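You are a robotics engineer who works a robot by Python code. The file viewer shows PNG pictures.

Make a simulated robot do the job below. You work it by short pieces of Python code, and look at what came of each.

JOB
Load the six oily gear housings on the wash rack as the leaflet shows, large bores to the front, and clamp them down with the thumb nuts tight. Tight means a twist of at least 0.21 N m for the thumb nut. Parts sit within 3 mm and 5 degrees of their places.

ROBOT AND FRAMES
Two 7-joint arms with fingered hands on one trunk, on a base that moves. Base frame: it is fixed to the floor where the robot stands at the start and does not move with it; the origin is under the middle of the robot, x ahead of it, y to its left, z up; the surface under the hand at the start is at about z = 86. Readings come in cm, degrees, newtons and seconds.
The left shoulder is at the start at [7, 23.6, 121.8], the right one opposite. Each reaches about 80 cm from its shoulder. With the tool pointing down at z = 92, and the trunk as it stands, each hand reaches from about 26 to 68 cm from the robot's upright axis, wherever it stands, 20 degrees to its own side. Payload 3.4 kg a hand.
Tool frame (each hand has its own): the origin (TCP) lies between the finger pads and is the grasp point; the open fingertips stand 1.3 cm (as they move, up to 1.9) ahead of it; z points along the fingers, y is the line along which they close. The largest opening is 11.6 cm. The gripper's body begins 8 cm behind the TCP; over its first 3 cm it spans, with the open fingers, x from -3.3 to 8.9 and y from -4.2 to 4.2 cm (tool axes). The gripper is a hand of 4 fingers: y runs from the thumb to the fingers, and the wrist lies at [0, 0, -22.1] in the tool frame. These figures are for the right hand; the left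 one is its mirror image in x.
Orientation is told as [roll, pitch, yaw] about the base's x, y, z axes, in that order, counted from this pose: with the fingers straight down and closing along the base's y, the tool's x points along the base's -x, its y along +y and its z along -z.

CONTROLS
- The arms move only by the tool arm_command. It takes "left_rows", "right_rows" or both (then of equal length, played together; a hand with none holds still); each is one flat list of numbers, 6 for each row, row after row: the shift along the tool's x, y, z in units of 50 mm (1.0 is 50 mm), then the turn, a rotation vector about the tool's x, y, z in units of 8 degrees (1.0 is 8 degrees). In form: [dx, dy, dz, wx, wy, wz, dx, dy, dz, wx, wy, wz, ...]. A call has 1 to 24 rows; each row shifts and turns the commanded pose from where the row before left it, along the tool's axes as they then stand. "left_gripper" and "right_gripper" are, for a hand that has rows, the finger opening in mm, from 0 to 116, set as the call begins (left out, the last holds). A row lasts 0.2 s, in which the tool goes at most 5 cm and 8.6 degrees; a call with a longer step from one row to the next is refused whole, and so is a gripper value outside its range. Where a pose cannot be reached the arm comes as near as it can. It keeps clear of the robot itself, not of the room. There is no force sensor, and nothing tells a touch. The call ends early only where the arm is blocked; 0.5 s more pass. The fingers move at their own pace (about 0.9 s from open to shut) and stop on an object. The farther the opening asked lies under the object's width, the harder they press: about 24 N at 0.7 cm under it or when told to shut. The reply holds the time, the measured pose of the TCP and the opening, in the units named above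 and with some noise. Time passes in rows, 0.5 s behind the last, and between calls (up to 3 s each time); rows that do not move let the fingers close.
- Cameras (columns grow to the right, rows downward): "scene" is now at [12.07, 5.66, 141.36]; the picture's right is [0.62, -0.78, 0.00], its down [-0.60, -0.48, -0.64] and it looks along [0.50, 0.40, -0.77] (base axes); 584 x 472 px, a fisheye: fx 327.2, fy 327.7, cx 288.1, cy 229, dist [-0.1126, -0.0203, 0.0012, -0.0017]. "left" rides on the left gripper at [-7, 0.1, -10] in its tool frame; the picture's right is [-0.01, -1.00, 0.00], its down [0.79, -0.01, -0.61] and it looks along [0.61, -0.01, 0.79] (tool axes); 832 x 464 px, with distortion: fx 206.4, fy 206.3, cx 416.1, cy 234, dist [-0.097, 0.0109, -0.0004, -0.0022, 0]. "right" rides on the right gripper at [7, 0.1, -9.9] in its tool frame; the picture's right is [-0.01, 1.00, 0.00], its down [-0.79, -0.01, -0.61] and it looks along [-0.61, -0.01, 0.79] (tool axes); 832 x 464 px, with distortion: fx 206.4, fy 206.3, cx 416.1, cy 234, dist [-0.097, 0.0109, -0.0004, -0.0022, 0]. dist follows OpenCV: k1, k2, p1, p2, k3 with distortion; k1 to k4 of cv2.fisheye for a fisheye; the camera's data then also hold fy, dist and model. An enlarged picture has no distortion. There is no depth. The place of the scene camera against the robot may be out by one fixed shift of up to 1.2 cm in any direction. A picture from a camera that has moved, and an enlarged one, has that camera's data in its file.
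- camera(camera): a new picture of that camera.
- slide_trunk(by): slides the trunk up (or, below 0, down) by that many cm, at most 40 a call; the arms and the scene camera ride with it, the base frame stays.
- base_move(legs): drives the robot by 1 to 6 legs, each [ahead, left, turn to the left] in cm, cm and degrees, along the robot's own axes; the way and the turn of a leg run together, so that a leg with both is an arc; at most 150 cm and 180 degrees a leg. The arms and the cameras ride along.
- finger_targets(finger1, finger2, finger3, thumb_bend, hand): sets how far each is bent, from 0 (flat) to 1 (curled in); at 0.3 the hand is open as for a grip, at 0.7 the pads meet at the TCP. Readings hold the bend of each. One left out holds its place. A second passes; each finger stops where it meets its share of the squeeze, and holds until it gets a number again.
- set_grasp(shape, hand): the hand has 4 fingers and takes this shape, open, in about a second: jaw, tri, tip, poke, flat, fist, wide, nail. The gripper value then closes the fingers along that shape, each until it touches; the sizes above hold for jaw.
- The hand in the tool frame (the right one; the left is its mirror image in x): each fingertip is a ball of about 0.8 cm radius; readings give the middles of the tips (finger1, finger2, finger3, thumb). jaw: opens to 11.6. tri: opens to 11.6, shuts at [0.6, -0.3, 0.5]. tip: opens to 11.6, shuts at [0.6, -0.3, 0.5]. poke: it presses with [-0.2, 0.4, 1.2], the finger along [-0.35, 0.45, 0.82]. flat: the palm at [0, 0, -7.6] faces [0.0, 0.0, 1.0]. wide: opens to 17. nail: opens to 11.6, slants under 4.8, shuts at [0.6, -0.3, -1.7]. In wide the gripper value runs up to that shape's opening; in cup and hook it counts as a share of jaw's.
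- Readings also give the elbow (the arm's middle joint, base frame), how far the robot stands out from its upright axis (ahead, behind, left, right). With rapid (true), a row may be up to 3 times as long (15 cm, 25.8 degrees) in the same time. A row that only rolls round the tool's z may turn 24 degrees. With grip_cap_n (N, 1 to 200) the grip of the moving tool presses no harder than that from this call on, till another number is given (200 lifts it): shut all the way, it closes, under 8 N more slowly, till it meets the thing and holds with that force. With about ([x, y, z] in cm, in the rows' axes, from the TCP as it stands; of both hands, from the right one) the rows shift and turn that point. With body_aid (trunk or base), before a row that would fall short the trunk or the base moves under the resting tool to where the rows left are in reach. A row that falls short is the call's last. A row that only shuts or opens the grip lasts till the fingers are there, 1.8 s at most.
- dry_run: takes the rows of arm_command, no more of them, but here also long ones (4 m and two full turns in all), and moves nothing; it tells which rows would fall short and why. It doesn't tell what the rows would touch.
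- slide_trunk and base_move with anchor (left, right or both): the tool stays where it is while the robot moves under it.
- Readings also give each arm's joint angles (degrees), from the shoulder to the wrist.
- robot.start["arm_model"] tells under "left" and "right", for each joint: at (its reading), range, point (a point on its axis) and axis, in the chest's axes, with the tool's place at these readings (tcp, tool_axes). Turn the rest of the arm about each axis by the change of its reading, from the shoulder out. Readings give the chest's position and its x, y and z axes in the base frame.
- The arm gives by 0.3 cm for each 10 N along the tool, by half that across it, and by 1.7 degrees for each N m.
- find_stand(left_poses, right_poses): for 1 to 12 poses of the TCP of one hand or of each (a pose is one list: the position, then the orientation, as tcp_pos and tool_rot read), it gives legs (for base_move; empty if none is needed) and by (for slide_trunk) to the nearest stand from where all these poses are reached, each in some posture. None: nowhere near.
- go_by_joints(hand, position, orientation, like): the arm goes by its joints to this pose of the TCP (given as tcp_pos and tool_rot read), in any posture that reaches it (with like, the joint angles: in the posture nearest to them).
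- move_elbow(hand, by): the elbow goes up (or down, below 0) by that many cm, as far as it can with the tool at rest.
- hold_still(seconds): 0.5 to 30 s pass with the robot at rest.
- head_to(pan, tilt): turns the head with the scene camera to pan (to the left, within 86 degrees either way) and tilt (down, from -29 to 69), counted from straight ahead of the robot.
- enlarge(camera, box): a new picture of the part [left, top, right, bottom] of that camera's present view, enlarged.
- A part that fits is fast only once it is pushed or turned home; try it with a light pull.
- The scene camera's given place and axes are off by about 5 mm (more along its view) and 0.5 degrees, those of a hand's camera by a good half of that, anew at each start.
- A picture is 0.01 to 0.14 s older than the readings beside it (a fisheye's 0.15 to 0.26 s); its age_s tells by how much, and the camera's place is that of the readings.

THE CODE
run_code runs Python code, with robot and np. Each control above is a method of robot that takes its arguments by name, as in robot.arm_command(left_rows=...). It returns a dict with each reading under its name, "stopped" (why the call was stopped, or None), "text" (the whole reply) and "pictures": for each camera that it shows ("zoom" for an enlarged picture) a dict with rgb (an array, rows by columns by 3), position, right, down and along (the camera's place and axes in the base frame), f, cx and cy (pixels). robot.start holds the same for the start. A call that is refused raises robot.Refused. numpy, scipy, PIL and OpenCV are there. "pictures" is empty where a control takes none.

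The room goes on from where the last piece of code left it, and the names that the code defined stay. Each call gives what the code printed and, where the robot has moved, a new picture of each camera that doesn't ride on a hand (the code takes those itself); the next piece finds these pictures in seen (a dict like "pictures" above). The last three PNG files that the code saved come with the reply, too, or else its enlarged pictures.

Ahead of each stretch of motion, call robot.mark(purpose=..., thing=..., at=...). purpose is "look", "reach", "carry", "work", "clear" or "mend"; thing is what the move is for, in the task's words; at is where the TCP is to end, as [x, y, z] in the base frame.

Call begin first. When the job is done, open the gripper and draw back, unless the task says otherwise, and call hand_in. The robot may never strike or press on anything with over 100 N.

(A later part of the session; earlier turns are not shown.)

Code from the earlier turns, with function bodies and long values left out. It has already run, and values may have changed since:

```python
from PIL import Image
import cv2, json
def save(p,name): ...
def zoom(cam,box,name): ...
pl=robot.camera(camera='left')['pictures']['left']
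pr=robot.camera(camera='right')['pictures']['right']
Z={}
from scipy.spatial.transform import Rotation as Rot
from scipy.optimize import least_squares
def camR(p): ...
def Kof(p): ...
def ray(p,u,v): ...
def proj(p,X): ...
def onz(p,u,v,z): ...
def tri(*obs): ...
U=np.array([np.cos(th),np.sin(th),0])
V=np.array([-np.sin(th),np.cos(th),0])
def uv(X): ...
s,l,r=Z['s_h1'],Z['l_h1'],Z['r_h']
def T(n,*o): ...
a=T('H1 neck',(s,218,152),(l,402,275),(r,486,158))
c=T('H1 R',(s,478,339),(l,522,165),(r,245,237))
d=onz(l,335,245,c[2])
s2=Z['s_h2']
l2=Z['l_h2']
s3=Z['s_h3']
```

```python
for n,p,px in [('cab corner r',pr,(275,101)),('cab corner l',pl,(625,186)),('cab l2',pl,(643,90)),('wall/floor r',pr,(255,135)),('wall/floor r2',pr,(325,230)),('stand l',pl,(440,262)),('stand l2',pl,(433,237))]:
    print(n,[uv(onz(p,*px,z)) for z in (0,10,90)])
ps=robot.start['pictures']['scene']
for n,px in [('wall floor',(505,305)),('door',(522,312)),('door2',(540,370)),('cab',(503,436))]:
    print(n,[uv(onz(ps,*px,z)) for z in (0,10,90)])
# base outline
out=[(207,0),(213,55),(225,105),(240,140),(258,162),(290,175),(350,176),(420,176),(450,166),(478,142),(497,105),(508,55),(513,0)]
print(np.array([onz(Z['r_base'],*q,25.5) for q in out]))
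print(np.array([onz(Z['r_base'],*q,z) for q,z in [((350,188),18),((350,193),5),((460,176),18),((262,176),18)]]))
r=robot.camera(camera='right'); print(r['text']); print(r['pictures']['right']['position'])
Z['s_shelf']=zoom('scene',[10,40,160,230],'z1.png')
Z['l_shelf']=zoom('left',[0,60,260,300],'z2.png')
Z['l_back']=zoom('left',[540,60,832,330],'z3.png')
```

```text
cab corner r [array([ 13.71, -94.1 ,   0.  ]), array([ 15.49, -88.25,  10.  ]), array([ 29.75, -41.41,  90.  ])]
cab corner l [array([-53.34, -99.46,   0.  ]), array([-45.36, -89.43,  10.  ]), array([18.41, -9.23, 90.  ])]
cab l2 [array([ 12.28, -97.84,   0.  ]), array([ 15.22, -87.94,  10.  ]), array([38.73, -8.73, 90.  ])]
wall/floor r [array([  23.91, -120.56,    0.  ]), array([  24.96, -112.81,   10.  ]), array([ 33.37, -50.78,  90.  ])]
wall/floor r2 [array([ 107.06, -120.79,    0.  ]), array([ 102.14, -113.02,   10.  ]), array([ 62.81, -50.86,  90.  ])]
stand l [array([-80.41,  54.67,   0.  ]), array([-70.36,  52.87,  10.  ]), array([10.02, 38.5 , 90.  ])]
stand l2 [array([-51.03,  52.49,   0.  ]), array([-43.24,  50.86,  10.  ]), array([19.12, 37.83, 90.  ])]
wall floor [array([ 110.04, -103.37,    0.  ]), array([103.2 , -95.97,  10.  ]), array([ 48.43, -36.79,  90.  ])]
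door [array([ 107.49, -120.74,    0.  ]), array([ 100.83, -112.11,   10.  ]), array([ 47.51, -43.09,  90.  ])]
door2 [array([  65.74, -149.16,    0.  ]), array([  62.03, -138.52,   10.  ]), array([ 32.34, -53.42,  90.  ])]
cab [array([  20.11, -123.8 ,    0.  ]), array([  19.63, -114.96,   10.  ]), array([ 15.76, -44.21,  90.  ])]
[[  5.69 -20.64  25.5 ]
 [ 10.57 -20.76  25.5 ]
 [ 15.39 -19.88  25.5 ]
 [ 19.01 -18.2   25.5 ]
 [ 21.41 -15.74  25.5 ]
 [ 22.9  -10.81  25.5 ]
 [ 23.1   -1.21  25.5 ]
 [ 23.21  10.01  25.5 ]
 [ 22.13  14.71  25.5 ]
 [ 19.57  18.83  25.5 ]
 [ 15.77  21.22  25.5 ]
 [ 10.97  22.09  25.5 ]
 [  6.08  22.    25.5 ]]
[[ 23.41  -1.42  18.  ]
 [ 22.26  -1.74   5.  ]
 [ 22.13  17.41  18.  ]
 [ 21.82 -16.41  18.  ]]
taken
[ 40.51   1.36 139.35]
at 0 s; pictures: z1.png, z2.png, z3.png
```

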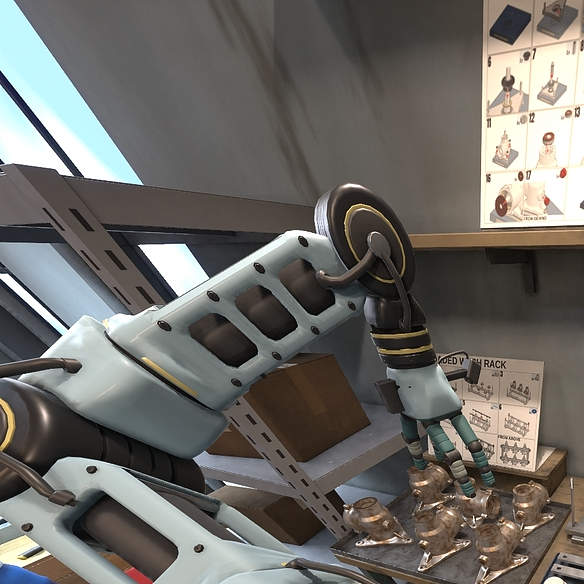

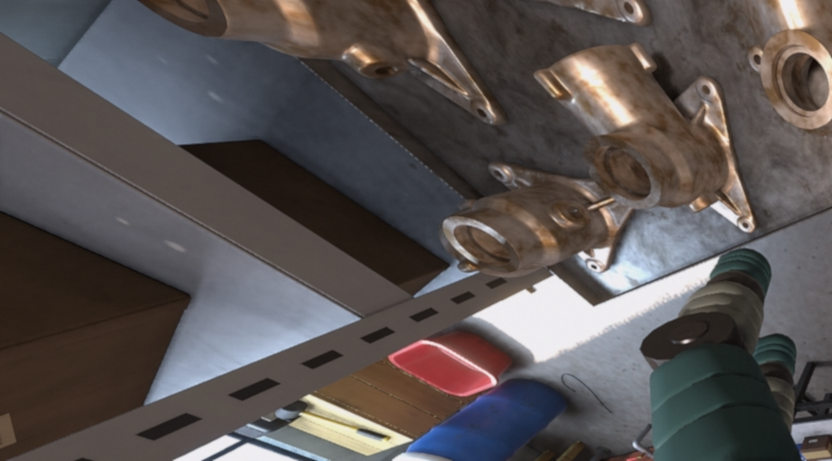

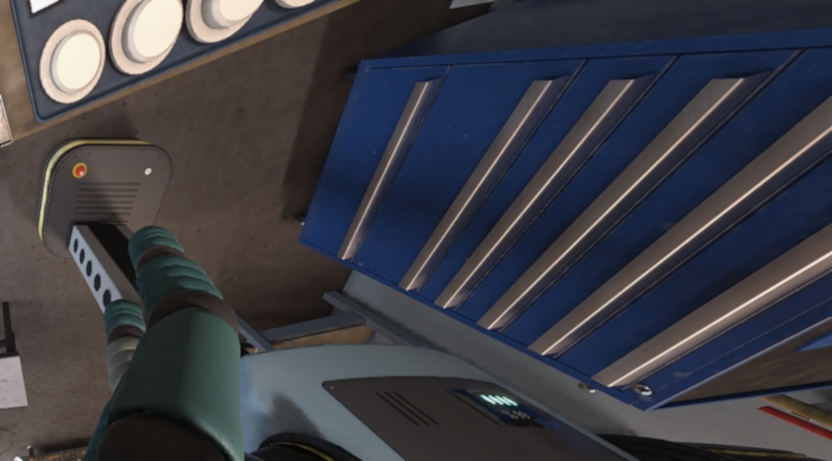

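```python
Z['s_top1']=zoom('scene',[130,0,300,70],'z1.png')
Z['s_top2']=zoom('scene',[400,0,540,70],'z2.png')
Z['r_top']=zoom('right',[560,230,832,464],'z3.png')
p=Z['s_shelf']
for q in [(412,234),(412,247),(584,229),(584,246),(482,228),(525,296),(490,250)]:
    o,d=ray(p,*q); print(q,[uv(o+d*(uu-o@U)/(d@U)) for uu in (85,95,108)])
```

```text
(412, 234) [array([ 85.  ,  60.75, 144.05]), array([ 95.  ,  69.05, 144.43]), array([108.  ,  79.84, 144.91])]
(412, 247) [array([ 85.  ,  61.69, 142.44]), array([ 95.  ,  70.12, 142.59]), array([108.  ,  81.09, 142.79])]
(584, 229) [array([ 85.  ,  25.06, 144.23]), array([ 95.  ,  28.38, 144.63]), array([108.  ,  32.7 , 145.15])]
(584, 246) [array([ 85.  ,  25.05, 142.41]), array([ 95.  ,  28.37, 142.56]), array([108.  ,  32.69, 142.75])]
(482, 228) [array([ 85.  ,  44.78, 144.57]), array([ 95.  ,  50.85, 145.02]), array([108.  ,  58.75, 145.6 ])]
(525, 296) [array([ 85.  ,  37.58, 136.12]), array([ 95.  ,  42.64, 135.39]), array([108.  ,  49.24, 134.44])]
(490, 250) [array([ 85.  ,  43.87, 142.02]), array([ 95.  ,  49.82, 142.11]), array([108.  ,  57.55, 142.23])]
at 0 s; pictures: z1.png, z2.png, z3.png
```

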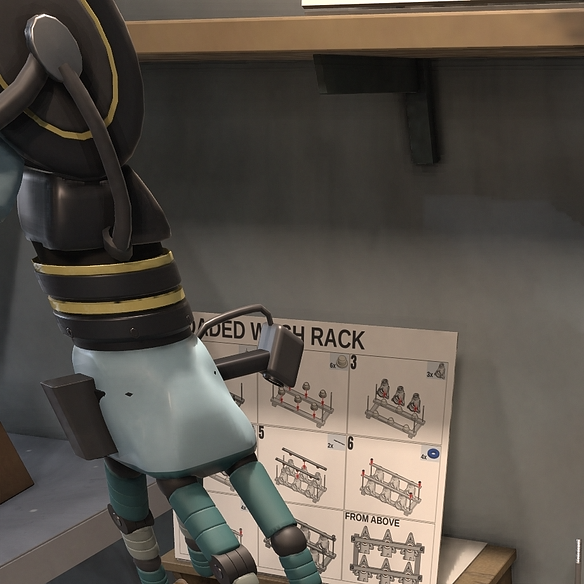

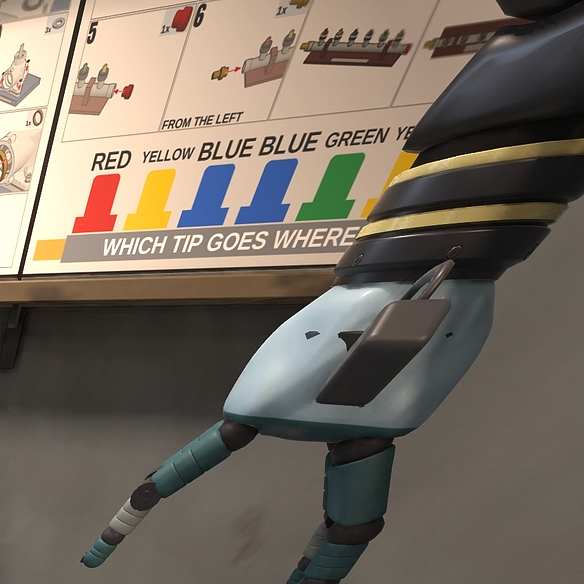

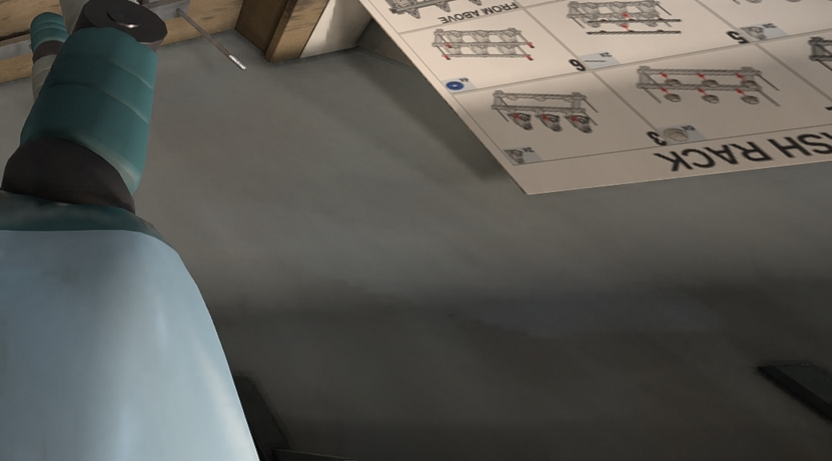

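```python
p=Z['s_top2'];o,d=ray(p,10,365);print('bracket2',uv(o+d*(108-o@U)/(d@U)))
print('upright foot',uv(onz(Z['l_shelf'],548,272,0)),uv(onz(Z['l_shelf'],530,290,0)))
T('upright/shelf corner',(Z['l_shelf'],362,316),(Z['s_h2'],3,190))
def circ(c,r,z,n=120,ax=None):
    t=np.linspace(0,2*np.pi,n); return np.c_[c[0]+r*np.cos(t),c[1]+r*np.sin(t),np.full(n,z)]
def overlay(p,curves,name,scale=1,crop=None,pts=None):
    im=np.ascontiguousarray(p['rgb']).copy()
    x0=y0=0
    if crop is not None:
        x0,y0,x1,y1=crop; im=im[y0:y1,x0:x1].copy()
    if scale!=1: im=cv2.resize(im,None,fx=scale,fy=scale,interpolation=cv2.INTER_CUBIC)
    cols=[(255,0,0),(0,255,0),(0,128,255),(255,0,255),(255,255,0),(0,255,255)]
    for i,c in enumerate(curves):
        q=(proj(p,c)-[x0,y0]+0.5)*scale-0.5
        if len(q)==1: cv2.drawMarker(im,tuple(int(round(k)) for k in q[0]),cols[i%6],cv2.MARKER_CROSS,9,1)
        else:
            for k in q:
                if np.all(np.abs(k)<1e4): cv2.circle(im,(int(round(k[0]*8)),int(round(k[1]*8))),5,cols[i%6],-1,cv2.LINE_AA,3)
    Image.fromarray(im).save(name)
Z['s_p1']=zoom('scene',[232,215,276,259],'z1.png')
Z['r_p5']=zoom('right',[415,105,475,165],'z2.png')
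Z['s_p5']=zoom('scene',[380,252,426,298],'z3.png')
```

```text
bracket2 [108.     3.93 135.74]
upright foot [ 47.24 213.39   0.  ] [ 43.62 230.64   0.  ]
upright/shelf corner [ 17.95 105.39 100.65] uv [ 52.75  92.98 100.65] [2.06, 2.06]
at 0 s; pictures: z1.png, z2.png, z3.png
```

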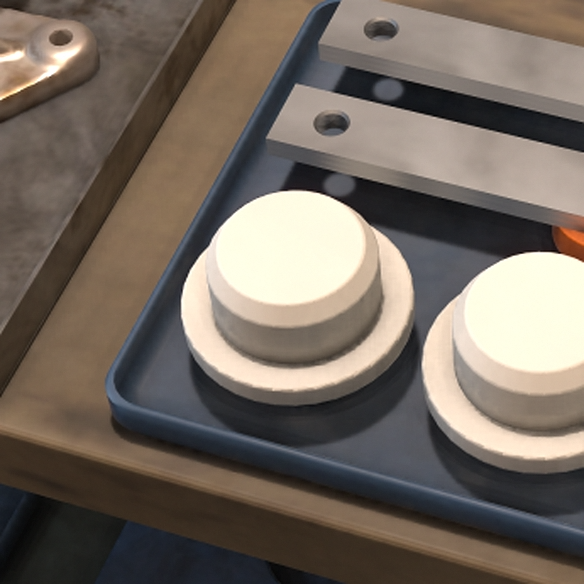

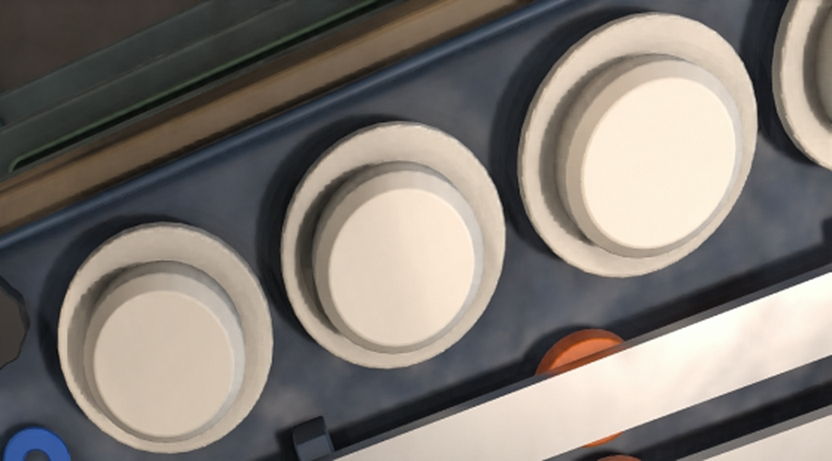

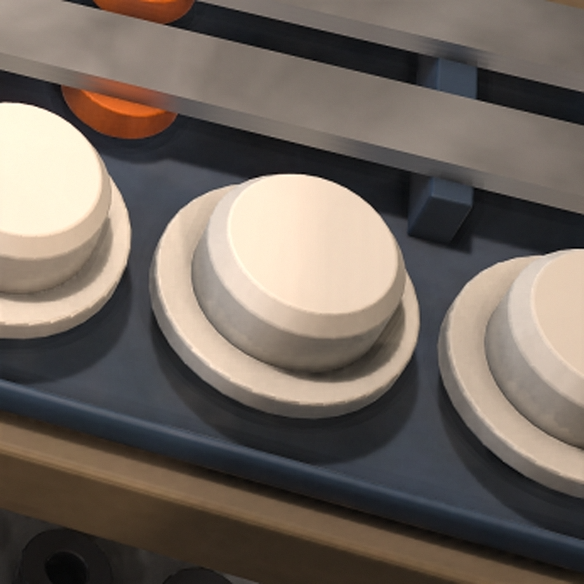

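```python
from scipy.ndimage import map_coordinates, gaussian_filter, gaussian_filter1d
def edges_along(p,P3,search=6,pol=0,chan=None,sig=1.0,minstr=2.0,closed=True,inner=None):
    # P3: 3D curve samples; returns subpixel edge points (normal points away from curve centre)
    q=proj(p,P3); t=np.gradient(q,axis=0); t/=np.linalg.norm(t,axis=1)[:,None]+1e-9
    n=np.c_[t[:,1],-t[:,0]]
    c=q.mean(0) if inner is None else proj(p,inner)[0]
    if np.mean(np.sum((q-c)*n,1))<0: n=-n
    im=p['rgb'].astype(float)
    if chan is not None: im=(im@np.array(chan,float))[...,None]
    s=np.arange(-search-2,search+2.01,0.5)
    prof=0
    for k in (-1.5,0,1.5):
        xs=q[:,0,None]+n[:,0,None]*s+t[:,0,None]*k; ys=q[:,1,None]+n[:,1,None]*s+t[:,1,None]*k
        prof=prof+np.stack([map_coordinates(im[...,ch],[ys,xs],order=1,mode='nearest') for ch in range(im.shape[2])],-1)/3
    g=gaussian_filter1d(prof,sig*2,axis=1,order=1)*2
    g=np.linalg.norm(g,axis=2)/np.sqrt(g.shape[2]) if pol==0 else pol*g.mean(2)
    g=g[:,3:-3]; s=s[3:-3]
    i=np.argmax(g,1); ok=(i>0)&(i<len(s)-1); i=np.clip(i,1,len(s)-2); ar=np.arange(len(i))
    a,b,c_=g[ar,i-1],g[ar,i],g[ar,i+1]; off=0.5*(a-c_)/(a-2*b+c_-1e-9)*0.5
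    e=q+n*(s[i]+off)[:,None]
    H,W=im.shape[:2]
    ok&=(b>minstr)&(e[:,0]>2)&(e[:,1]>2)&(e[:,0]<W-3)&(e[:,1]<H-3)
    return e,n,ok,b
def arc(c,r,z,a0=0,a1=360,n=72):
    t=np.radians(np.linspace(a0,a1,n,endpoint=(a1-a0)<360)); return np.c_[c[0]+r*np.cos(t),c[1]+r*np.sin(t),np.full(n,z)]
def fit_model(model,x0,searches=(8,4,2.5),prior=None,verbose=False):
    # model(x) -> list of (pic, P3, dict(opts))
    x=np.array(x0,float)
    for s in searches:
        E=[edges_along(p,P,search=s,**o) for p,P,o in model(x)]
        def res(y):
            r=[np.sum((proj(p,P)-e)*n,1)[ok] for (p,P,o),(e,n,ok,b) in zip(model(y),E)]
            if prior is not None: r.append(prior(y))
            return np.concatenate(r)
        sol=least_squares(res,x,loss='cauchy',f_scale=max(0.5,s/5)); x=sol.x
    r=sol.fun
    return x,(round(float(np.median(np.abs(r))),2),int((np.abs(r)<1).sum()),len(r))
s,r=Z['s_p5'],Z['r_p5']
X,e=tri((s,312,242),(r,401,267));print(X,e)
x,q=fit_model(lambda x:[(s,arc(x,x[3],x[2]),dict(minstr=1)),(r,arc(x,x[3],x[2]),dict(minstr=1))],[*X,2.1]);print(x,q)
c=x[:3]
def near_z(p,u,v,c,rad):
    o,d=ray(p,u,v); A=d[0]**2+d[1]**2; B=2*((o[0]-c[0])*d[0]+(o[1]-c[1])*d[1]); C=(o[0]-c[0])**2+(o[1]-c[1])**2-rad**2
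    t=(-B-np.sqrt(B*B-4*A*C))/(2*A); return (o+t*d)[2]
def tang(p,u,v,c):
    o,d=ray(p,u,v); t=((c[0]-o[0])*d[0]+(c[1]-o[1])*d[1])/(d[0]**2+d[1]**2); X=o+t*d; return np.linalg.norm((X-c)[:2]),X[2]
print('boss',tang(s,193,272,c),tang(s,404,275,c),'flange',tang(s,151,275,c),tang(s,419,325,c))
for n,q,rad in [('chamfer low',(290,335),2.45),('boss base',(275,366),2.45),('fl top',(262,401),3.3),('fl bot',(258,413),3.3)]: print(n,near_z(s,*q,c,rad))
overlay(s,[circ(c,x[3],c[2]),circ(c,2.45,c[2]-.55),circ(c,2.45,c[2]-2.3),circ(c,3.3,c[2]-2.3),circ(c,3.3,c[2]-2.9)],'z1.png')
overlay(r,[circ(c,x[3],c[2]),circ(c,2.45,c[2]-.55),circ(c,2.45,c[2]-2.3),circ(c,3.3,c[2]-2.3),circ(c,3.3,c[2]-2.9)],'z2.png')
Z['r_hole']=zoom('right',[405,215,450,250],'z3.png')
```

```text
[50.73  7.32 91.7 ] [0.03, 0.03]
[50.83  7.33 91.56  2.22] (0.37, 114, 142)
boss (np.float64(2.378086689558135), np.float64(88.00379304778642)) (np.float64(2.311551217532905), np.float64(92.34470483369503)) flange (np.float64(3.3660266229547884), np.float64(87.0911002210395)) (np.float64(3.2628415091512255), np.float64(90.92980888055351))
chamfer low 90.66345486159202
boss base 89.04773797321386
fl top 88.51520648875098
fl bot 87.88422407783625
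at 0 s; pictures: z1.png, z2.png, z3.png
```

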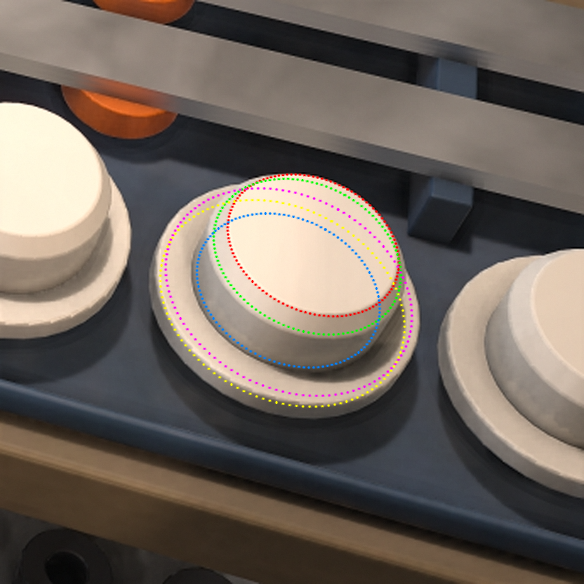

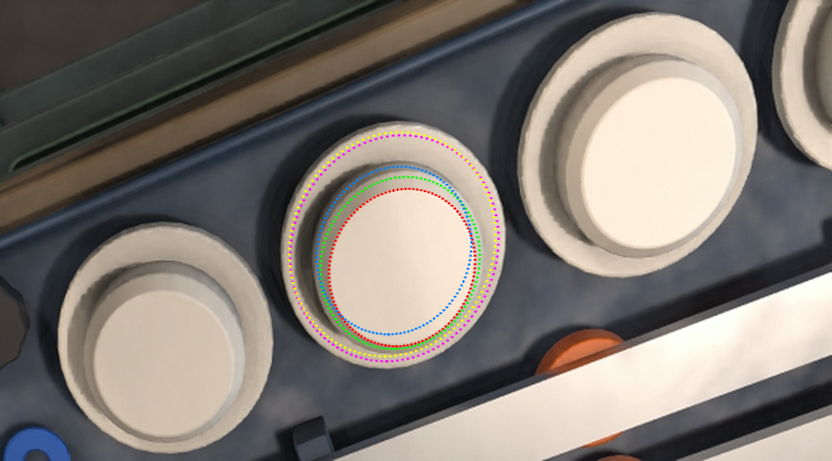

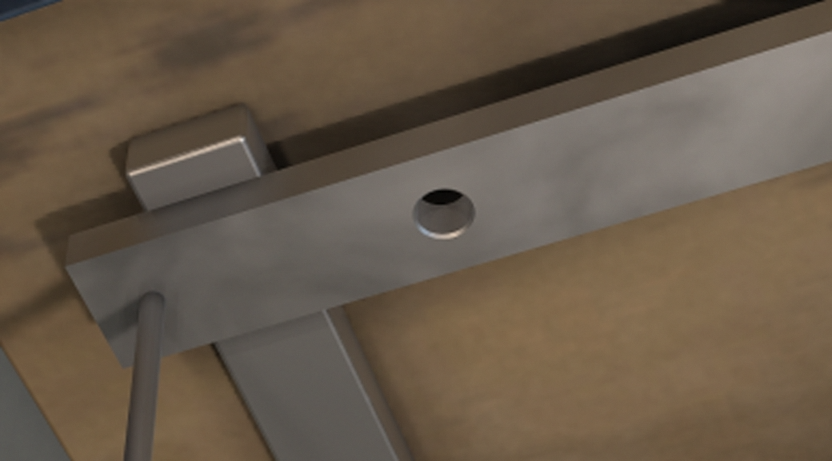

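```python
def facing(p,c): 
    d=np.array(p['position'])[:2]-np.array(c[:2]); return np.degrees(np.arctan2(d[1],d[0]))
def plugmodel(x,pics):
    cx,cy,z,rt,rb,hc,hb,rf,tf=x; out=[]
    for p in pics:
        a=facing(p,x)
        out+=[(p,arc(x,rt,z,a-100,a+100,40),dict(minstr=1)),(p,arc(x,rb,z-hb,a-70,a+70,30),dict(minstr=1)),(p,arc(x,rf,z-hb-tf,a-70,a+70,30),dict(minstr=2)),
              (p,arc(x,rf,z-hb,a+90,a+125,10),dict(minstr=2)),(p,arc(x,rf,z-hb,a-125,a-90,10),dict(minstr=2))]
        if p is s: out+=[(p,arc(x,rb,z-hc,a-60,a+60,30),dict(minstr=1)),(p,arc(x,rf,z-hb,a-60,a+60,30),dict(minstr=1))]
    return out
x,q=fit_model(lambda x:plugmodel(x,[s,r]),[*c,2.22,2.6,0.55,2.3,3.55,0.55],searches=(5,3,2));print(x,q)
PL=x.copy()
cs=[circ(x,x[3],x[2]),circ(x,x[4],x[2]-x[5]),circ(x,x[4],x[2]-x[6]),circ(x,x[7],x[2]-x[6]),circ(x,x[7],x[2]-x[6]-x[8])]
overlay(s,cs,'z1.png');overlay(r,cs,'z2.png')
p=Z['r_hole']
print('hole d',np.linalg.norm(onz(p,413,214,89.6)-onz(p,475,214,89.6)),'rod d',np.linalg.norm(onz(p,140,303,89.6)-onz(p,165,303,89.6)),'rail w',np.linalg.norm(onz(p,67,265,89.6)-onz(p,122,366,89.6)))
p=Z['r_w']
print('nut od',np.linalg.norm(onz(p,376,150,88.5)-onz(p,485,150,88.5)),'id',np.linalg.norm(onz(p,410,154,88.5)-onz(p,445,154,88.5)),'washer od',np.linalg.norm(onz(p,560,237,87.6)-onz(p,644,237,87.6)),'id',np.linalg.norm(onz(p,586,237,87.6)-onz(p,618,237,87.6)))
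p=Z['r_nuts']
print('bar w',np.linalg.norm(onz(p,303,350,89.6)-onz(p,325,391,89.6)),'hole',np.linalg.norm(onz(p,331,360,89.6)-onz(p,353,360,89.6)), 'gap',np.linalg.norm(onz(p,343,416,89.6)-onz(p,325,391,89.6)))
```

```text
[50.83  7.34 91.57  2.23  2.59  0.6   2.39  3.54  0.76] (0.39, 214, 282)
hole d 1.855090229187966 rod d 0.7733247535061554 rail w 4.3084019425335365
nut od 2.98877923310324 id 0.9609584651478924 washer od 2.4122767183672473 id 0.9189625591049515
bar w 2.613581157950814 hole 1.198712524981625 gap 1.7643554950594904
at 0 s; pictures: z1.png, z2.png
```

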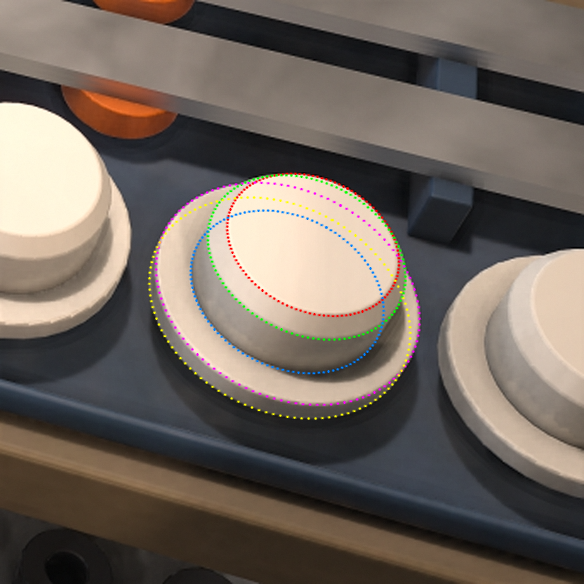

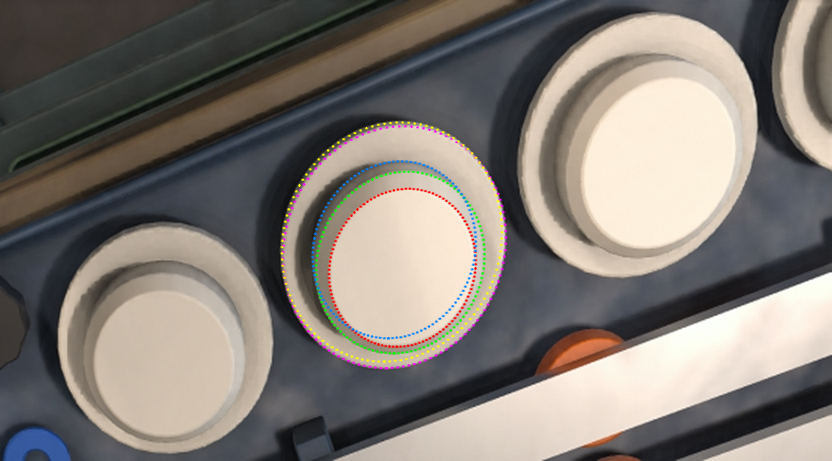

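```python
def W(u,v,z): return u*U+v*V+np.array([0,0,z])
LM={ 'hFL':(64.3,39.4,89.8),'hFM':(70.8,22.3,89.8),'hFR':(77.2,5.15,89.7),'hBL':(82.6,46.1,89.8),'hBM':(88.8,28.9,89.7),'hBR':(95.4,11.8,89.6),
 'bFL':(45.5,40.13,89.85),'bBL':(49.8,41.8,89.8),'bFR':(65.07,-11.55,89.64),'bBR':(69.33,-9.98,89.64),
 'p1':(39.59,36.13,92.0),'p2':(42.39,29.07,91.8),'p3':(45.2,21.8,91.75),'p4':(48.0,14.6,91.65),'p5':(50.83,7.34,91.57),'p6':(53.4,0.06,91.5)}
LM={k:np.array(v) for k,v in LM.items()}
RAD={'h':0.92,'b':0.6,'p':2.23}
def meta(p): return {k:v for k,v in p.items() if k!='rgb'}
def zoom_at(cam,full,X,half):
    # enlarge round world point X (half = cm)
    q=proj(full,X)[0]; d=np.linalg.norm(np.array(X)-full['position'])
    H,Wd=full['rgb'].shape[:2]
    c=(np.array(X)-full['position'])@camR(full)
    if c[2]<0.25*d or not(4<q[0]<Wd-4 and 4<q[1]<H-4): return None
    hh=max(half/d*full['f'],H/12 if cam!='scene' else Wd/14); hw=hh*(1.0 if cam=='scene' else 1.2)
    box=[max(0,q[0]-hw),max(0,q[1]-hh),min(Wd,q[0]+hw),min(H,q[1]+hh)]
    return robot.enlarge(camera=cam,box=[int(round(b)) for b in box])['pictures']['zoom']
def outer_edges(p,P3,search,thr=2.2):
    q=proj(p,P3); t=np.roll(q,-1,0)-np.roll(q,1,0); t/=np.linalg.norm(t,axis=1)[:,None]
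    n=np.c_[t[:,1],-t[:,0]]
    if np.mean(np.sum((q-q.mean(0))*n,1))<0: n=-n
    im=p['rgb'].astype(float).mean(2); s=np.arange(search+2,-search-2.01,-0.5); prof=0
    for k in (-1.2,0,1.2): prof=prof+map_coordinates(im,[q[:,1,None]+n[:,1,None]*s+t[:,1,None]*k,q[:,0,None]+n[:,0,None]*s+t[:,0,None]*k],order=1,mode='nearest')/3
    g=np.abs(gaussian_filter1d(prof,1.6,axis=1,order=1)*2)[:,3:-3]; s=s[3:-3]
    e=q.copy(); ok=np.zeros(len(q),bool)
    for j in range(len(q)):
        th_=max(thr,0.25*g[j].max())
        for i in range(1,len(s)-1):
            a,b,c=g[j,i-1:i+2]
            if b>th_ and b>=a and b>c:
                e[j]=q[j]+n[j]*(s[i]-0.25*(a-c)/(a-2*b+c)); ok[j]=True; break
    return e,n,ok
def hough_c(p,X,r,rng=1.5,step=0.05,a0=0,a1=360):
    im=gaussian_filter(p['rgb'].astype(float).mean(2),1.5); gy,gx=np.gradient(im)
    P=arc(X,r,X[2],a0,a1,48); q=proj(p,P); t=np.gradient(q,axis=0); t/=np.linalg.norm(t,axis=1)[:,None]; n=np.c_[t[:,1],-t[:,0]]
    g=np.arange(-rng,rng+1e-6,step); D=np.array([(a,b,0) for a in g for b in g])
    Q=proj(p,(P[None]+D[:,None]).reshape(-1,3)).reshape(len(D),-1,2)
    val=np.abs(map_coordinates(gx,[Q[...,1],Q[...,0]],order=1)*n[:,0]+map_coordinates(gy,[Q[...,1],Q[...,0]],order=1)*n[:,1])
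    sc=np.minimum(val,4).mean(1); i=np.argmax(sc); return np.array(X)+D[i],sc[i]
def fit_hole(p,X,r,rng=1.3):
    X,sc=hough_c(p,X,r,rng); x=np.array([X[0],X[1],r])
    ppc=np.linalg.norm(np.diff(proj(p,circ(X,r,X[2])),axis=0),axis=1).mean()*119/(2*np.pi*r)
    for s in (max(3,0.16*ppc),max(2.5,0.1*ppc)):
        e,n,ok=outer_edges(p,arc(x,x[2],X[2]),s)
        sol=least_squares(lambda y:np.r_[np.sum((proj(p,arc(y,y[2],X[2]))-e)*n,1)[ok],(y[2]-r)/0.05],x,loss='cauchy',f_scale=0.6); x=sol.x
    return np.array([x[0],x[1],X[2]]),x[2],float((np.abs(sol.fun)<1).sum()/72)
def fit_top(p,X,r=2.23,rng=1.3):
    a=facing(p,X); X,sc=hough_c(p,X,r,rng)
    x,q=fit_model(lambda y:[(p,arc(y,y[2],X[2]),dict(minstr=0.8,pol=-1))],[X[0],X[1],r],searches=(5,3),prior=lambda y:np.array([(y[2]-r)/0.05]))
    return np.array([x[0],x[1],X[2]]),x[2],q[1]/72
def tile(p,curves,X,r,label,size=150):
    q=proj(p,circ(X,r,X[2])); c=q.mean(0); h=max(np.ptp(q,axis=0))*0.8
    M=np.array([[size/(2*h),0,-(c[0]-h)*size/(2*h)],[0,size/(2*h),-(c[1]-h)*size/(2*h)]])
    im=cv2.warpAffine(p['rgb'],M,(size,size),flags=cv2.INTER_CUBIC)
    for cu in curves:
        for k in proj(p,cu)@M[:,:2].T+M[:,2]: cv2.circle(im,(int(k[0]*8),int(k[1]*8)),4,(255,0,0),-1,cv2.LINE_AA,3)
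    cv2.putText(im,label,(2,12),0,0.42,(0,255,0),1); return im
def sheet(tiles,name,cols=6):
    if not tiles: return
    tiles=list(tiles)
    while len(tiles)%cols and len(tiles)>cols: tiles.append(np.zeros_like(tiles[0]))
    Image.fromarray(np.vstack([np.hstack(tiles[i:i+cols]) for i in range(0,len(tiles),cols)])).save(name)
VIEWS=[]
def observe(cam,names,out=None,rng=1.3,corr=lambda c,p:p):
    raw=robot.camera(camera=cam)['pictures'][cam]; full=corr(cam,raw); obs={}; tiles=[]
    for k in names:
        r=RAD[k[0]]; p=zoom_at(cam,full,LM[k],r+1.5)
        if p is None: continue
        p=corr(cam,p)
        try: X,rr,q=(fit_top if k[0]=='p' else fit_hole)(p,LM[k],r,rng)
        except Exception as ex: print(k,'fail',ex); continue
        c=(X-p['position'])@camR(p); obs[k]=dict(xy=c[:2]/c[2],X=X,r=rr,q=q)
        tiles.append(tile(p,[arc(X,rr,X[2],n=24)],X,r,f'{k} {q:.2f} r{rr:.2f}'))
    v=dict(cam=cam,meta=meta(raw),obs=obs); VIEWS.append(v)
    if out: sheet(tiles,out)
    return v,raw
v1,_=observe('scene',list(LM),'z1.png')
v2,_=observe('right',list(LM),'z2.png')
v3,_=observe('left',['p1','p2','p3','p4','p5','bFL','bBL'],'z3.png')
```

```text
at 0 s; pictures: z1.png, z2.png, z3.png
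```

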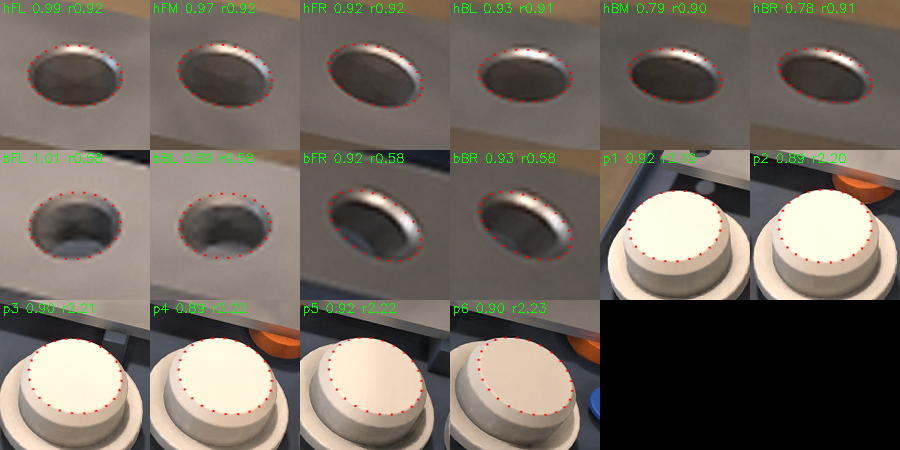

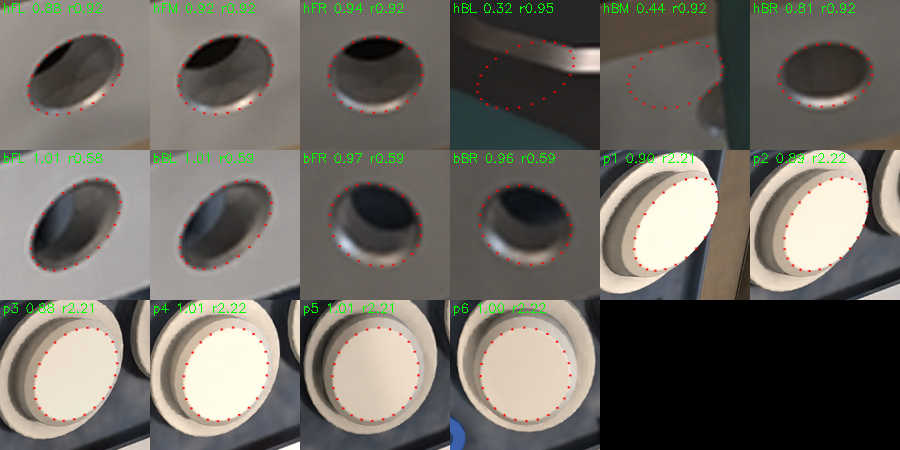

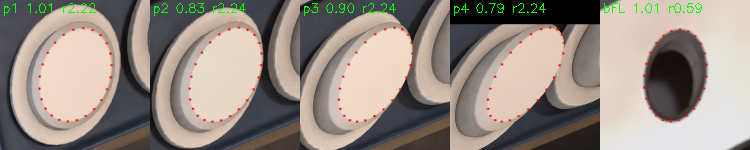

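```python
del v2['obs']['hBL'],v2['obs']['hBM']
CAL={'left':np.zeros(6),'right':np.zeros(6),'scene':np.zeros(6)}
def apply(p,c):
    q=dict(p); R=camR(p); u_,_,vt=np.linalg.svd(R); R=u_@vt
    q['position']=np.array(p['position'])+R@c[:3]; R=R@Rot.from_rotvec(np.radians(c[3:])).as_matrix()
    q['right'],q['down'],q['along']=R.T; return q
def corr(cam,p): return apply(p,CAL[cam])
RACK=np.array([79.9,25.6,89.8,19.9,18.3,19.6])   # centre x,y, top z, yaw, pitch of holes, row gap
def rack_pt(a,b,rk=None,z=0):
    rk=RACK if rk is None else rk; t=np.radians(rk[3])
    return np.array([rk[0]+a*np.cos(t)-b*np.sin(t),rk[1]+a*np.sin(t)+b*np.cos(t),rk[2]+z])
def hole_pt(k,rk): return rack_pt((-.5 if k[1]=='F' else .5)*rk[5],{'L':1,'M':0,'R':-1}[k[2]]*rk[4],rk)
ZG={'p':91.7,'b':89.7}
def BA(views=None,show=True,sp=0.05,sr=0.08,sb=None):
    global RACK
    views=VIEWS if views is None else views
    free=sorted({k for v in views for k in v['obs'] if k[0]!='h'}); groups=sorted({k[0] for k in free})
    cams=['left','right','scene']; stands=sorted({v.get('stand',0) for v in views})
    x0=np.r_[np.concatenate([CAL[c] for c in cams]),RACK,[ZG[g] for g in groups],np.concatenate([LM[k] for k in free]) if free else [],np.concatenate([v.get('d',np.zeros(6)) for v in views])]
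    def unpack(x):
        i=24;zg=dict(zip(groups,x[i:i+len(groups)]));i+=len(groups)
        L={k:x[i+3*j:i+3*j+3] for j,k in enumerate(free)};i+=3*len(free)
        for k in ['hFL','hFM','hFR','hBL','hBM','hBR']: L[k]=hole_pt(k,x[18:24])
        return dict(zip(cams,x[:18].reshape(3,6))),x[18:24],zg,L,x[i:].reshape(-1,6)
    base=[(np.array(v['meta']['position']),camR(apply(v['meta'],np.zeros(6)))) for v in views]
    def res(x,det=False):
        C,rk,zg,L,D=unpack(x); r=[];per=[]
        Rc={c:Rot.from_rotvec(np.radians(C[c][3:])).as_matrix() for c in cams}; Rd=Rot.from_rotvec(np.radians(D[:,3:])).as_matrix()
        for v,d,(o,R),Rn in zip(views,D,base,Rd):
            o2=o+R@C[v['cam']][:3]+d[:3]; R2=Rn@R@Rc[v['cam']]
            ks=list(v['obs'])
            if ks:
                c=(np.array([L[k] for k in ks])-o2)@R2; xy=np.array([v['obs'][k]['xy'] for k in ks])
                m=np.c_[xy,np.ones(len(ks))]; m/=np.linalg.norm(m,axis=1)[:,None]
                e=np.cross(c,m); per.append(dict(zip(ks,np.round(np.linalg.norm(e,axis=1)*10,2)))); r.append((e/(0.012+0.0003*np.linalg.norm(c,axis=1))[:,None]).ravel())
            else: per.append({})
            r.append(d/(np.r_[[sp]*3,[sr]*3]*(6 if v['cam']=='scene' else 1)))
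        for c in cams: r.append(C[c]/(np.r_[[.7]*3,[.5]*3] if c=='scene' else np.r_[[.25]*3,[.3]*3]))
        r.append(np.array([(L[k][2]-zg[k[0]])/0.02 for k in free]))
        return per if det else np.concatenate(r)
    sol=least_squares(res,x0,loss='soft_l1',f_scale=2.0,x_scale='jac',max_nfev=40)
    C,rk,zg,L,D=unpack(sol.x); CAL.update({c:C[c].copy() for c in cams}); RACK=rk.copy(); ZG.update(zg); LM.update({k:v.copy() for k,v in L.items()})
    for v,d in zip(views,D): v['d']=d.copy()
    sd=np.sqrt(np.diag(np.linalg.pinv(sol.jac.T@sol.jac)))
    if show:
        for i,c in enumerate(cams): print(c,CAL[c],'+-',sd[6*i:6*i+6])
        print('rack',RACK,'+-',sd[18:24],{k:round(float(v),2) for k,v in ZG.items()})
        for v,pe in list(zip(views,res(sol.x,True)))[-show:]: print(v['cam'],v['d'],'mm',{k:float(e) for k,e in pe.items()})
BA(show=3)
for k in LM: print(k,uv(LM[k]))
```

```text
left [ 0.04 -0.32 -0.01  0.14 -0.04 -0.07] +- [0.25 0.24 0.21 0.27 0.22 0.22]
right [ 0.1  -0.07 -0.24  0.09 -0.02 -0.13] +- [0.24 0.21 0.22 0.2  0.18 0.18]
scene [ 0.19  0.35 -0.53  0.15 -0.23 -0.09] +- [0.34 0.37 0.38 0.36 0.37 0.36]
rack [79.32 25.78 90.11 20.42 18.29 19.27] +- [0.46 0.26 0.49 0.21 0.16 0.19] {'p': 91.86, 'b': 89.92}
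scene [-0.06 -0.09  0.03  0.17 -0.04  0.2 ] mm {'hFL': 0.03, 'hFM': 0.1, 'hFR': 0.1, 'hBL': 0.03, 'hBM': 0.25, 'hBR': 0.19, 'bFL': 0.02, 'bBL': 0.07, 'bFR': 0.09, 'bBR': 0.1, 'p1': 0.02, 'p2': 0.05, 'p3': 0.07, 'p4': 0.05, 'p5': 0.05, 'p6': 0.03}
right [-0.01  0.    0.01 -0.01  0.01  0.01] mm {'hFL': 0.09, 'hFM': 0.09, 'hFR': 0.11, 'hBR': 0.01, 'bFL': 0.1, 'bBL': 0.07, 'bFR': 0.06, 'bBR': 0.06, 'p1': 0.04, 'p2': 0.13, 'p3': 0.08, 'p4': 0.03, 'p5': 0.03, 'p6': 0.02}
left [ 0.01 -0.   -0.01  0.01 -0.01  0.  ] mm {'p1': 0.02, 'p2': 0.08, 'p3': 0.04, 'p4': 0.07, 'bFL': 0.05}
hFL [73.56 15.45 90.11]
hFM [73.72 -2.84 90.11]
hFR [ 73.89 -21.13  90.11]
hBL [92.82 15.62 90.11]
hBM [92.99 -2.67 90.11]
hBR [ 93.15 -20.96  90.11]
bFL [56.24 22.52 89.91]
bBL [60.79 22.59 89.92]
bFR [ 57.   -32.82  89.91]
bBR [ 61.53 -32.74  89.92]
p1 [49.54 20.95 91.86]
p2 [49.65 13.15 91.86]
p3 [49.75  5.33 91.86]
p4 [49.85 -2.48 91.86]
p5 [ 49.96 -10.27  91.86]
p6 [ 50.08 -18.07  91.86]
at 0 s; pictures: none, as the robot has not moved
```

```python
th=np.radians(20.4); U=np.array([np.cos(th),np.sin(th),0]);V=np.array([-np.sin(th),np.cos(th),0]); TH=20.4
R0=np.diag([-1,1,-1.])
def Rof(rpy): return Rot.from_euler('xyz',rpy,degrees=True).as_matrix()@R0
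def rpyof(R): return Rot.from_matrix(R@R0.T).as_euler('xyz',degrees=True)
def Rz(a): return Rot.from_euler('z',a,degrees=True).as_matrix()
def Ryaw(rel): return Rof([0,0,rel+TH])      # tool down, yaw counted from the table's forward
AM=robot.start['arm_model']
def fk(hand,q):
    m=AM[hand]; R=np.eye(3); t=np.zeros(3); pts=[]
    for i in range(7):
        a=np.array(m['axis'][i]);a=a/np.linalg.norm(a); P=np.array(m['point'][i]); pts.append(R@P+t)
        Ri=Rot.from_rotvec(a*np.radians(q[i]-m['at'][i])).as_matrix(); t=R@(P-Ri@P)+t; R=R@Ri
    return R@np.array(m['tcp'])+t,R@np.array(m['tool_axes']).T,pts
def ik(hand,p,R,q0,w=0.02):
    rg=np.array(AM[hand]['range']); q0=np.clip(q0,rg[:,0]+.5,rg[:,1]-.5)
    def f(q):
        pp,RR,_=fk(hand,q); return np.r_[pp-p,np.degrees(Rot.from_matrix(RR@R.T).as_rotvec())*0.5,w*(q-q0)*0.1]
    s=least_squares(f,q0,bounds=(rg[:,0],rg[:,1])); return s.x,np.linalg.norm(s.fun[:6])
def to_chest(stand,p,R):   # stand=(u,v,heading rel,chest z)
    Rb=Rz(stand[2]+TH); o=W(stand[0],stand[1],stand[3]); return Rb.T@(p-o),Rb.T@R
def try_seq(hand,stand,seq,q):
    for n,p,yaw in seq:
        pc,Rc=to_chest(stand,p,Ryaw(yaw)); q,e=ik(hand,pc,Rc,q)
        el=W(stand[0],stand[1],stand[3])+Rz(stand[2]+TH)@fk(hand,q)[2][3]
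        print(n,yaw,np.round(q),'err %.2f'%e,'elbow',uv(el))
    return q
q=np.array(robot.start['right_joint angles'])
for k in LM: print(k,uv(LM[k]))
st=(17,-35,70,122)
print(try_seq('right',st,[('h',W(48,-5,105),60),('p6',LM['p6'],30),('FR',LM['hFR']+[0,0,3],0),('p5',LM['p5'],30),('FM',LM['hFM']+[0,0,3],0),('p4',LM['p4'],30),('BR',LM['hBR']+[0,0,3],0)],q))
```

```text
hFL [73.69 14.81 90.11]
hFM [73.7  -3.49 90.11]
hFR [ 73.7  -21.78  90.11]
hBL [92.96 14.81 90.11]
hBM [92.96 -3.48 90.11]
hBR [ 92.97 -21.77  90.11]
bFL [56.43 22.03 89.91]
bBL [60.98 22.06 89.92]
bFR [ 56.71 -33.31  89.91]
bBR [ 61.24 -33.27  89.92]
p1 [49.72 20.52 91.86]
p2 [49.76 12.71 91.86]
p3 [49.79  4.89 91.86]
p4 [49.83 -2.92 91.86]
p5 [ 49.87 -10.7   91.86]
p6 [ 49.92 -18.51  91.86]
h 60 [ 110.   57. -102.  123.  102.  -89.  -15.] err 0.00 elbow [ 67.38 -28.51 127.31]
p6 30 [ 103.   81. -125.  144.   75.  -77.   14.] err 1.52 elbow [ 69.05 -39.71 121.77]
FR 0 [ 105.  107. -115.  115.   82.  -83.  -11.] err 0.00 elbow [ 65.24 -50.78 119.27]
p5 30 [  96.   68. -113.  133.   79.  -75.   16.] err 0.00 elbow [ 68.95 -33.04 122.13]
FM 0 [  95.   67. -109.   84.   93.  -76.   -4.] err 0.00 elbow [ 68.91 -32.76 122.24]
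p4 30 [  94.   54. -109.  115.   85.  -75.   12.] err 0.00 elbow [ 67.22 -26.54 122.27]
BR 0 [  92.   82. -108.   55.   99.  -78.  -48.] err 0.00 elbow [ 69.05 -39.66 121.33]
[  92.16   81.76 -107.6    55.03   99.12  -77.6   -47.76]
at 0 s; pictures: none, as the robot has not moved
```

```python
S=dict(robot.start); STAND=[0]
def upd(r,quiet=False):
    for k,v in r.items():
        if k not in('pictures',): S[k]=v
    if r.get('stopped'): print('STOPPED',r['stopped'])
    return r
def pose(h): return np.array(S[h+'_tcp_pos'],float),Rof(S[h+'_tool_rot'])
def stand_now():
    x,y,a=S['robot x, y, heading']; p=uv([x,y,0]); return np.array([p[0],p[1],a-TH,S['chest position'][2]])
def leg_to(u,v,rel):
    x,y,a=S['robot x, y, heading']; d=(W(u,v,0)-[x,y,0])@Rz(a); ph=np.radians(rel+TH-a)
    if abs(ph)>1e-4:
        M=np.array([[np.sin(ph),-(1-np.cos(ph))],[1-np.cos(ph),np.sin(ph)]])/ph; d=np.linalg.solve(M,d[:2])
    return [round(float(d[0]),2),round(float(d[1]),2),round(float(np.degrees(ph)),2)]
def show(h):
    p,R=pose(h); e=rpyof(Rz(-TH)@R)
    print(h,'t',S['time'],'uvz',uv(p),'rot rel',e,'gap',S[h+'_finger_gap'],'q',np.round(S[h+'_joint angles']).astype(int),'elbow',np.round(uv(S[h+'_elbow']),1),'stand',stand_now())
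leg=leg_to(16.5,-39.3,70); print(leg)
robot.mark(purpose='reach',thing='white locating plug',at=[float(k) for k in LM['p6']])
r=upd(robot.base_move(legs=[leg])); print(r['text'])
r=upd(robot.head_to(pan=-42,tilt=48))
show('right');show('left')
```

```text
[-1.74, -47.16, 90.5]
time: 4.4
left_tcp_pos: [-17.8, -0.72, 120.33]
left_tool_rot: [-0.2, 0.2, 89.5]
left_finger_gap: 11.59
left_shape: jaw
left_bend: [0.3, 0.3, 0.3, 0.3]
left_fingertips: [[-1.88, 6.6, 0.5], [1.95, 6.6, 0.54], [1.9, -6.67, 0.51], [-1.91, -6.57, 0.47]]
left_joint angles: [44.7, 114.2, -18.8, 108.8, -63.2, 109.8, -79.7]
left_elbow: [-19.85, -28.64, 131.05]
right_tcp_pos: [27.77, 16.45, 129.4]
right_tool_rot: [-0.2, 0.0, 89.7]
right_finger_gap: 11.58
right_shape: jaw
right_bend: [0.3, 0.3, 0.3, 0.3]
right_fingertips: [[1.9, 6.61, 0.55], [-1.85, 6.63, 0.5], [-1.87, -6.63, 0.52], [1.91, -6.58, 0.49]]
right_joint angles: [125.1, -3.3, -86.9, 43.4, 115.3, -115.2, -36.6]
right_elbow: [48.02, -1.84, 137.59]
trunk travel left (down, up): [-72.5, 21.5]
robot x, y, heading: [28.81, -30.84, 89.6]
stands out: [52.6, 26.3, 55.8, 28.9]
chest position: [28.51, -30.78, 121.83]
chest axes: [[0.0067, 1.0, -0.0024], [-1.0, 0.0067, -0.0024], [-0.0024, 0.0024, 1.0]]
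head pan, tilt: [38.5, 50.1]
cut short: leg 1
right t 6.3 uvz [ 31.88   5.82 129.55] rot rel [-0.1  0.  69.3] gap 11.58 q [ 125   -3  -87   43  115 -115  -37] elbow [ 44.4 -18.5 137.6] stand [ 16.26 -38.94  69.2  121.89]
left t 6.3 uvz [-16.85   5.39 120.34] rot rel [-0.1  0.2 69.1] gap 11.59 q [ 45 114 -19 109 -63 110 -80] elbow [-28.6 -19.9 131. ] stand [ 16.26 -38.94  69.2  121.89]
at 6 s; pictures: scene
```

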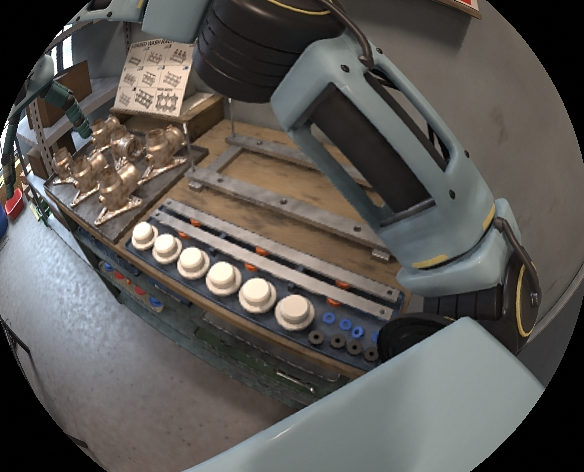

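```python
print(r['text'][-300:])
pr2=robot.camera(camera='right')['pictures']['right']; save(pr2,'z1.png')
pl2=robot.camera(camera='left')['pictures']['left']; save(pl2,'z2.png')
z=zoom('scene',[108,35,200,122],'z3.png')
```

```text
[48.02, -1.84, 137.59]
trunk travel left (down, up): [-72.5, 21.5]
robot x, y, heading: [28.81, -30.83, 89.6]
stands out: [52.5, 26.3, 55.8, 29.0]
chest position: [28.41, -30.78, 121.89]
chest axes: [[0.0068, 1.0, -0.002], [-1.0, 0.0068, -0.0018], [-0.0018, 0.002, 1.0]]
head pan, tilt: [-42.0, 47.9]
at 6 s; pictures: z1.png, z2.png, z3.png
```

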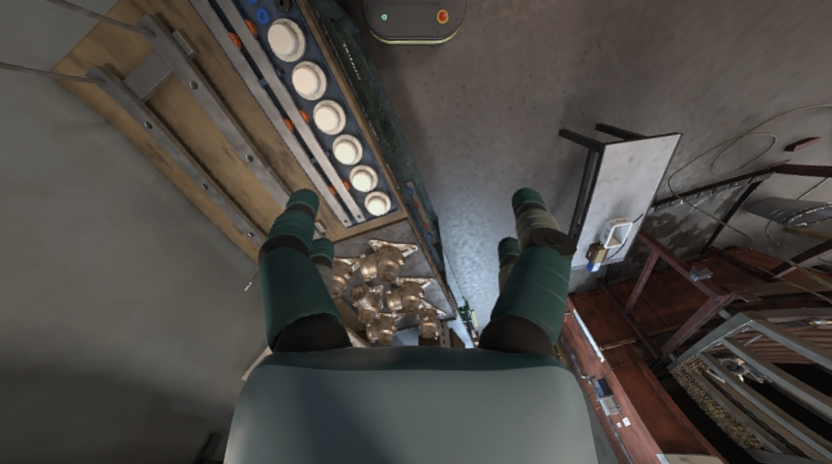

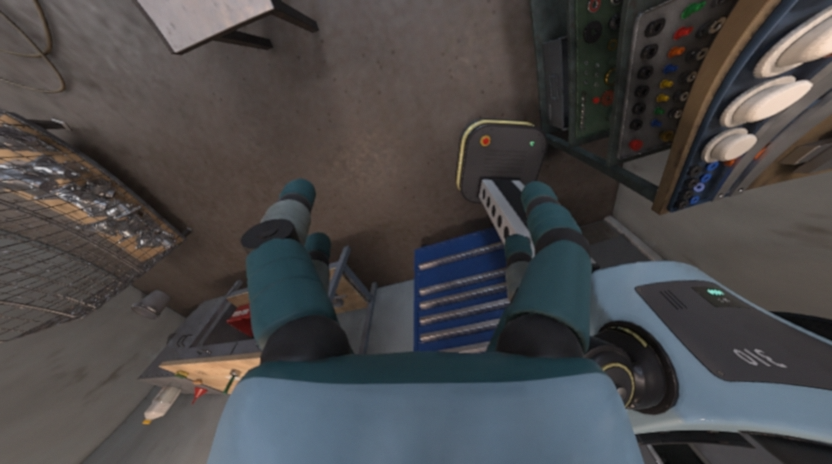

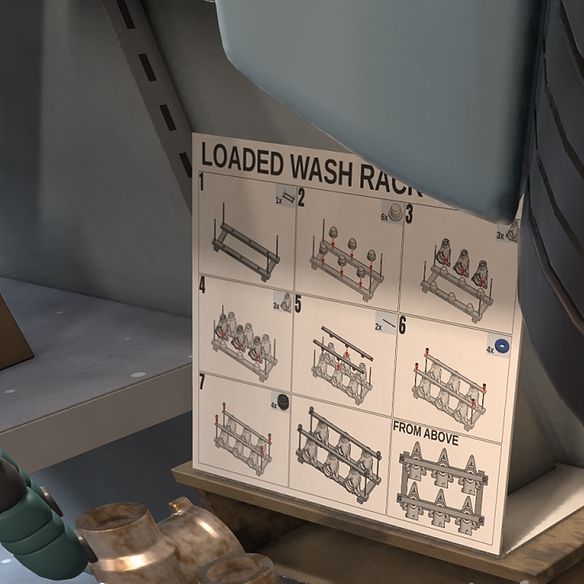

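```python
Z['l_gap']=zoom('left',[480,90,620,200],'z1.png')
Z['l_under']=zoom('left',[660,100,800,215],'z2.png')
v,_=observe('right',['hFL','hFM','hFR','hBL','hBM','hBR','bFL','bBL','p1','p2','p3','p4','p5','p6'],'z3.png',corr=corr)
for k,o in v['obs'].items(): print(k,uv(o['X'])-uv(LM[k]),round(o['q'],2))
```

```text
hFL [ 0.82 -1.76  0.  ] 0.15
hFM [-0.42  0.31  0.  ] 1.0
hFR [-0.42  0.34  0.  ] 0.96
hBL [-0.43  0.3   0.  ] 0.86
hBM [-0.44  0.3   0.  ] 0.92
hBR [-0.44  0.34  0.  ] 0.96
bFL [-0.4   0.29  0.  ] 0.89
bBL [-0.43  0.29  0.  ] 0.76
p1 [-0.41  0.3   0.  ] 0.9
p2 [-0.39  0.32  0.  ] 0.9
p3 [-0.4   0.32  0.  ] 0.86
p4 [-0.42  0.34  0.  ] 0.97
p5 [-0.43  0.33  0.  ] 0.9
p6 [-0.4   0.35  0.  ] 0.94
at 6 s; pictures: z1.png, z2.png, z3.png
```

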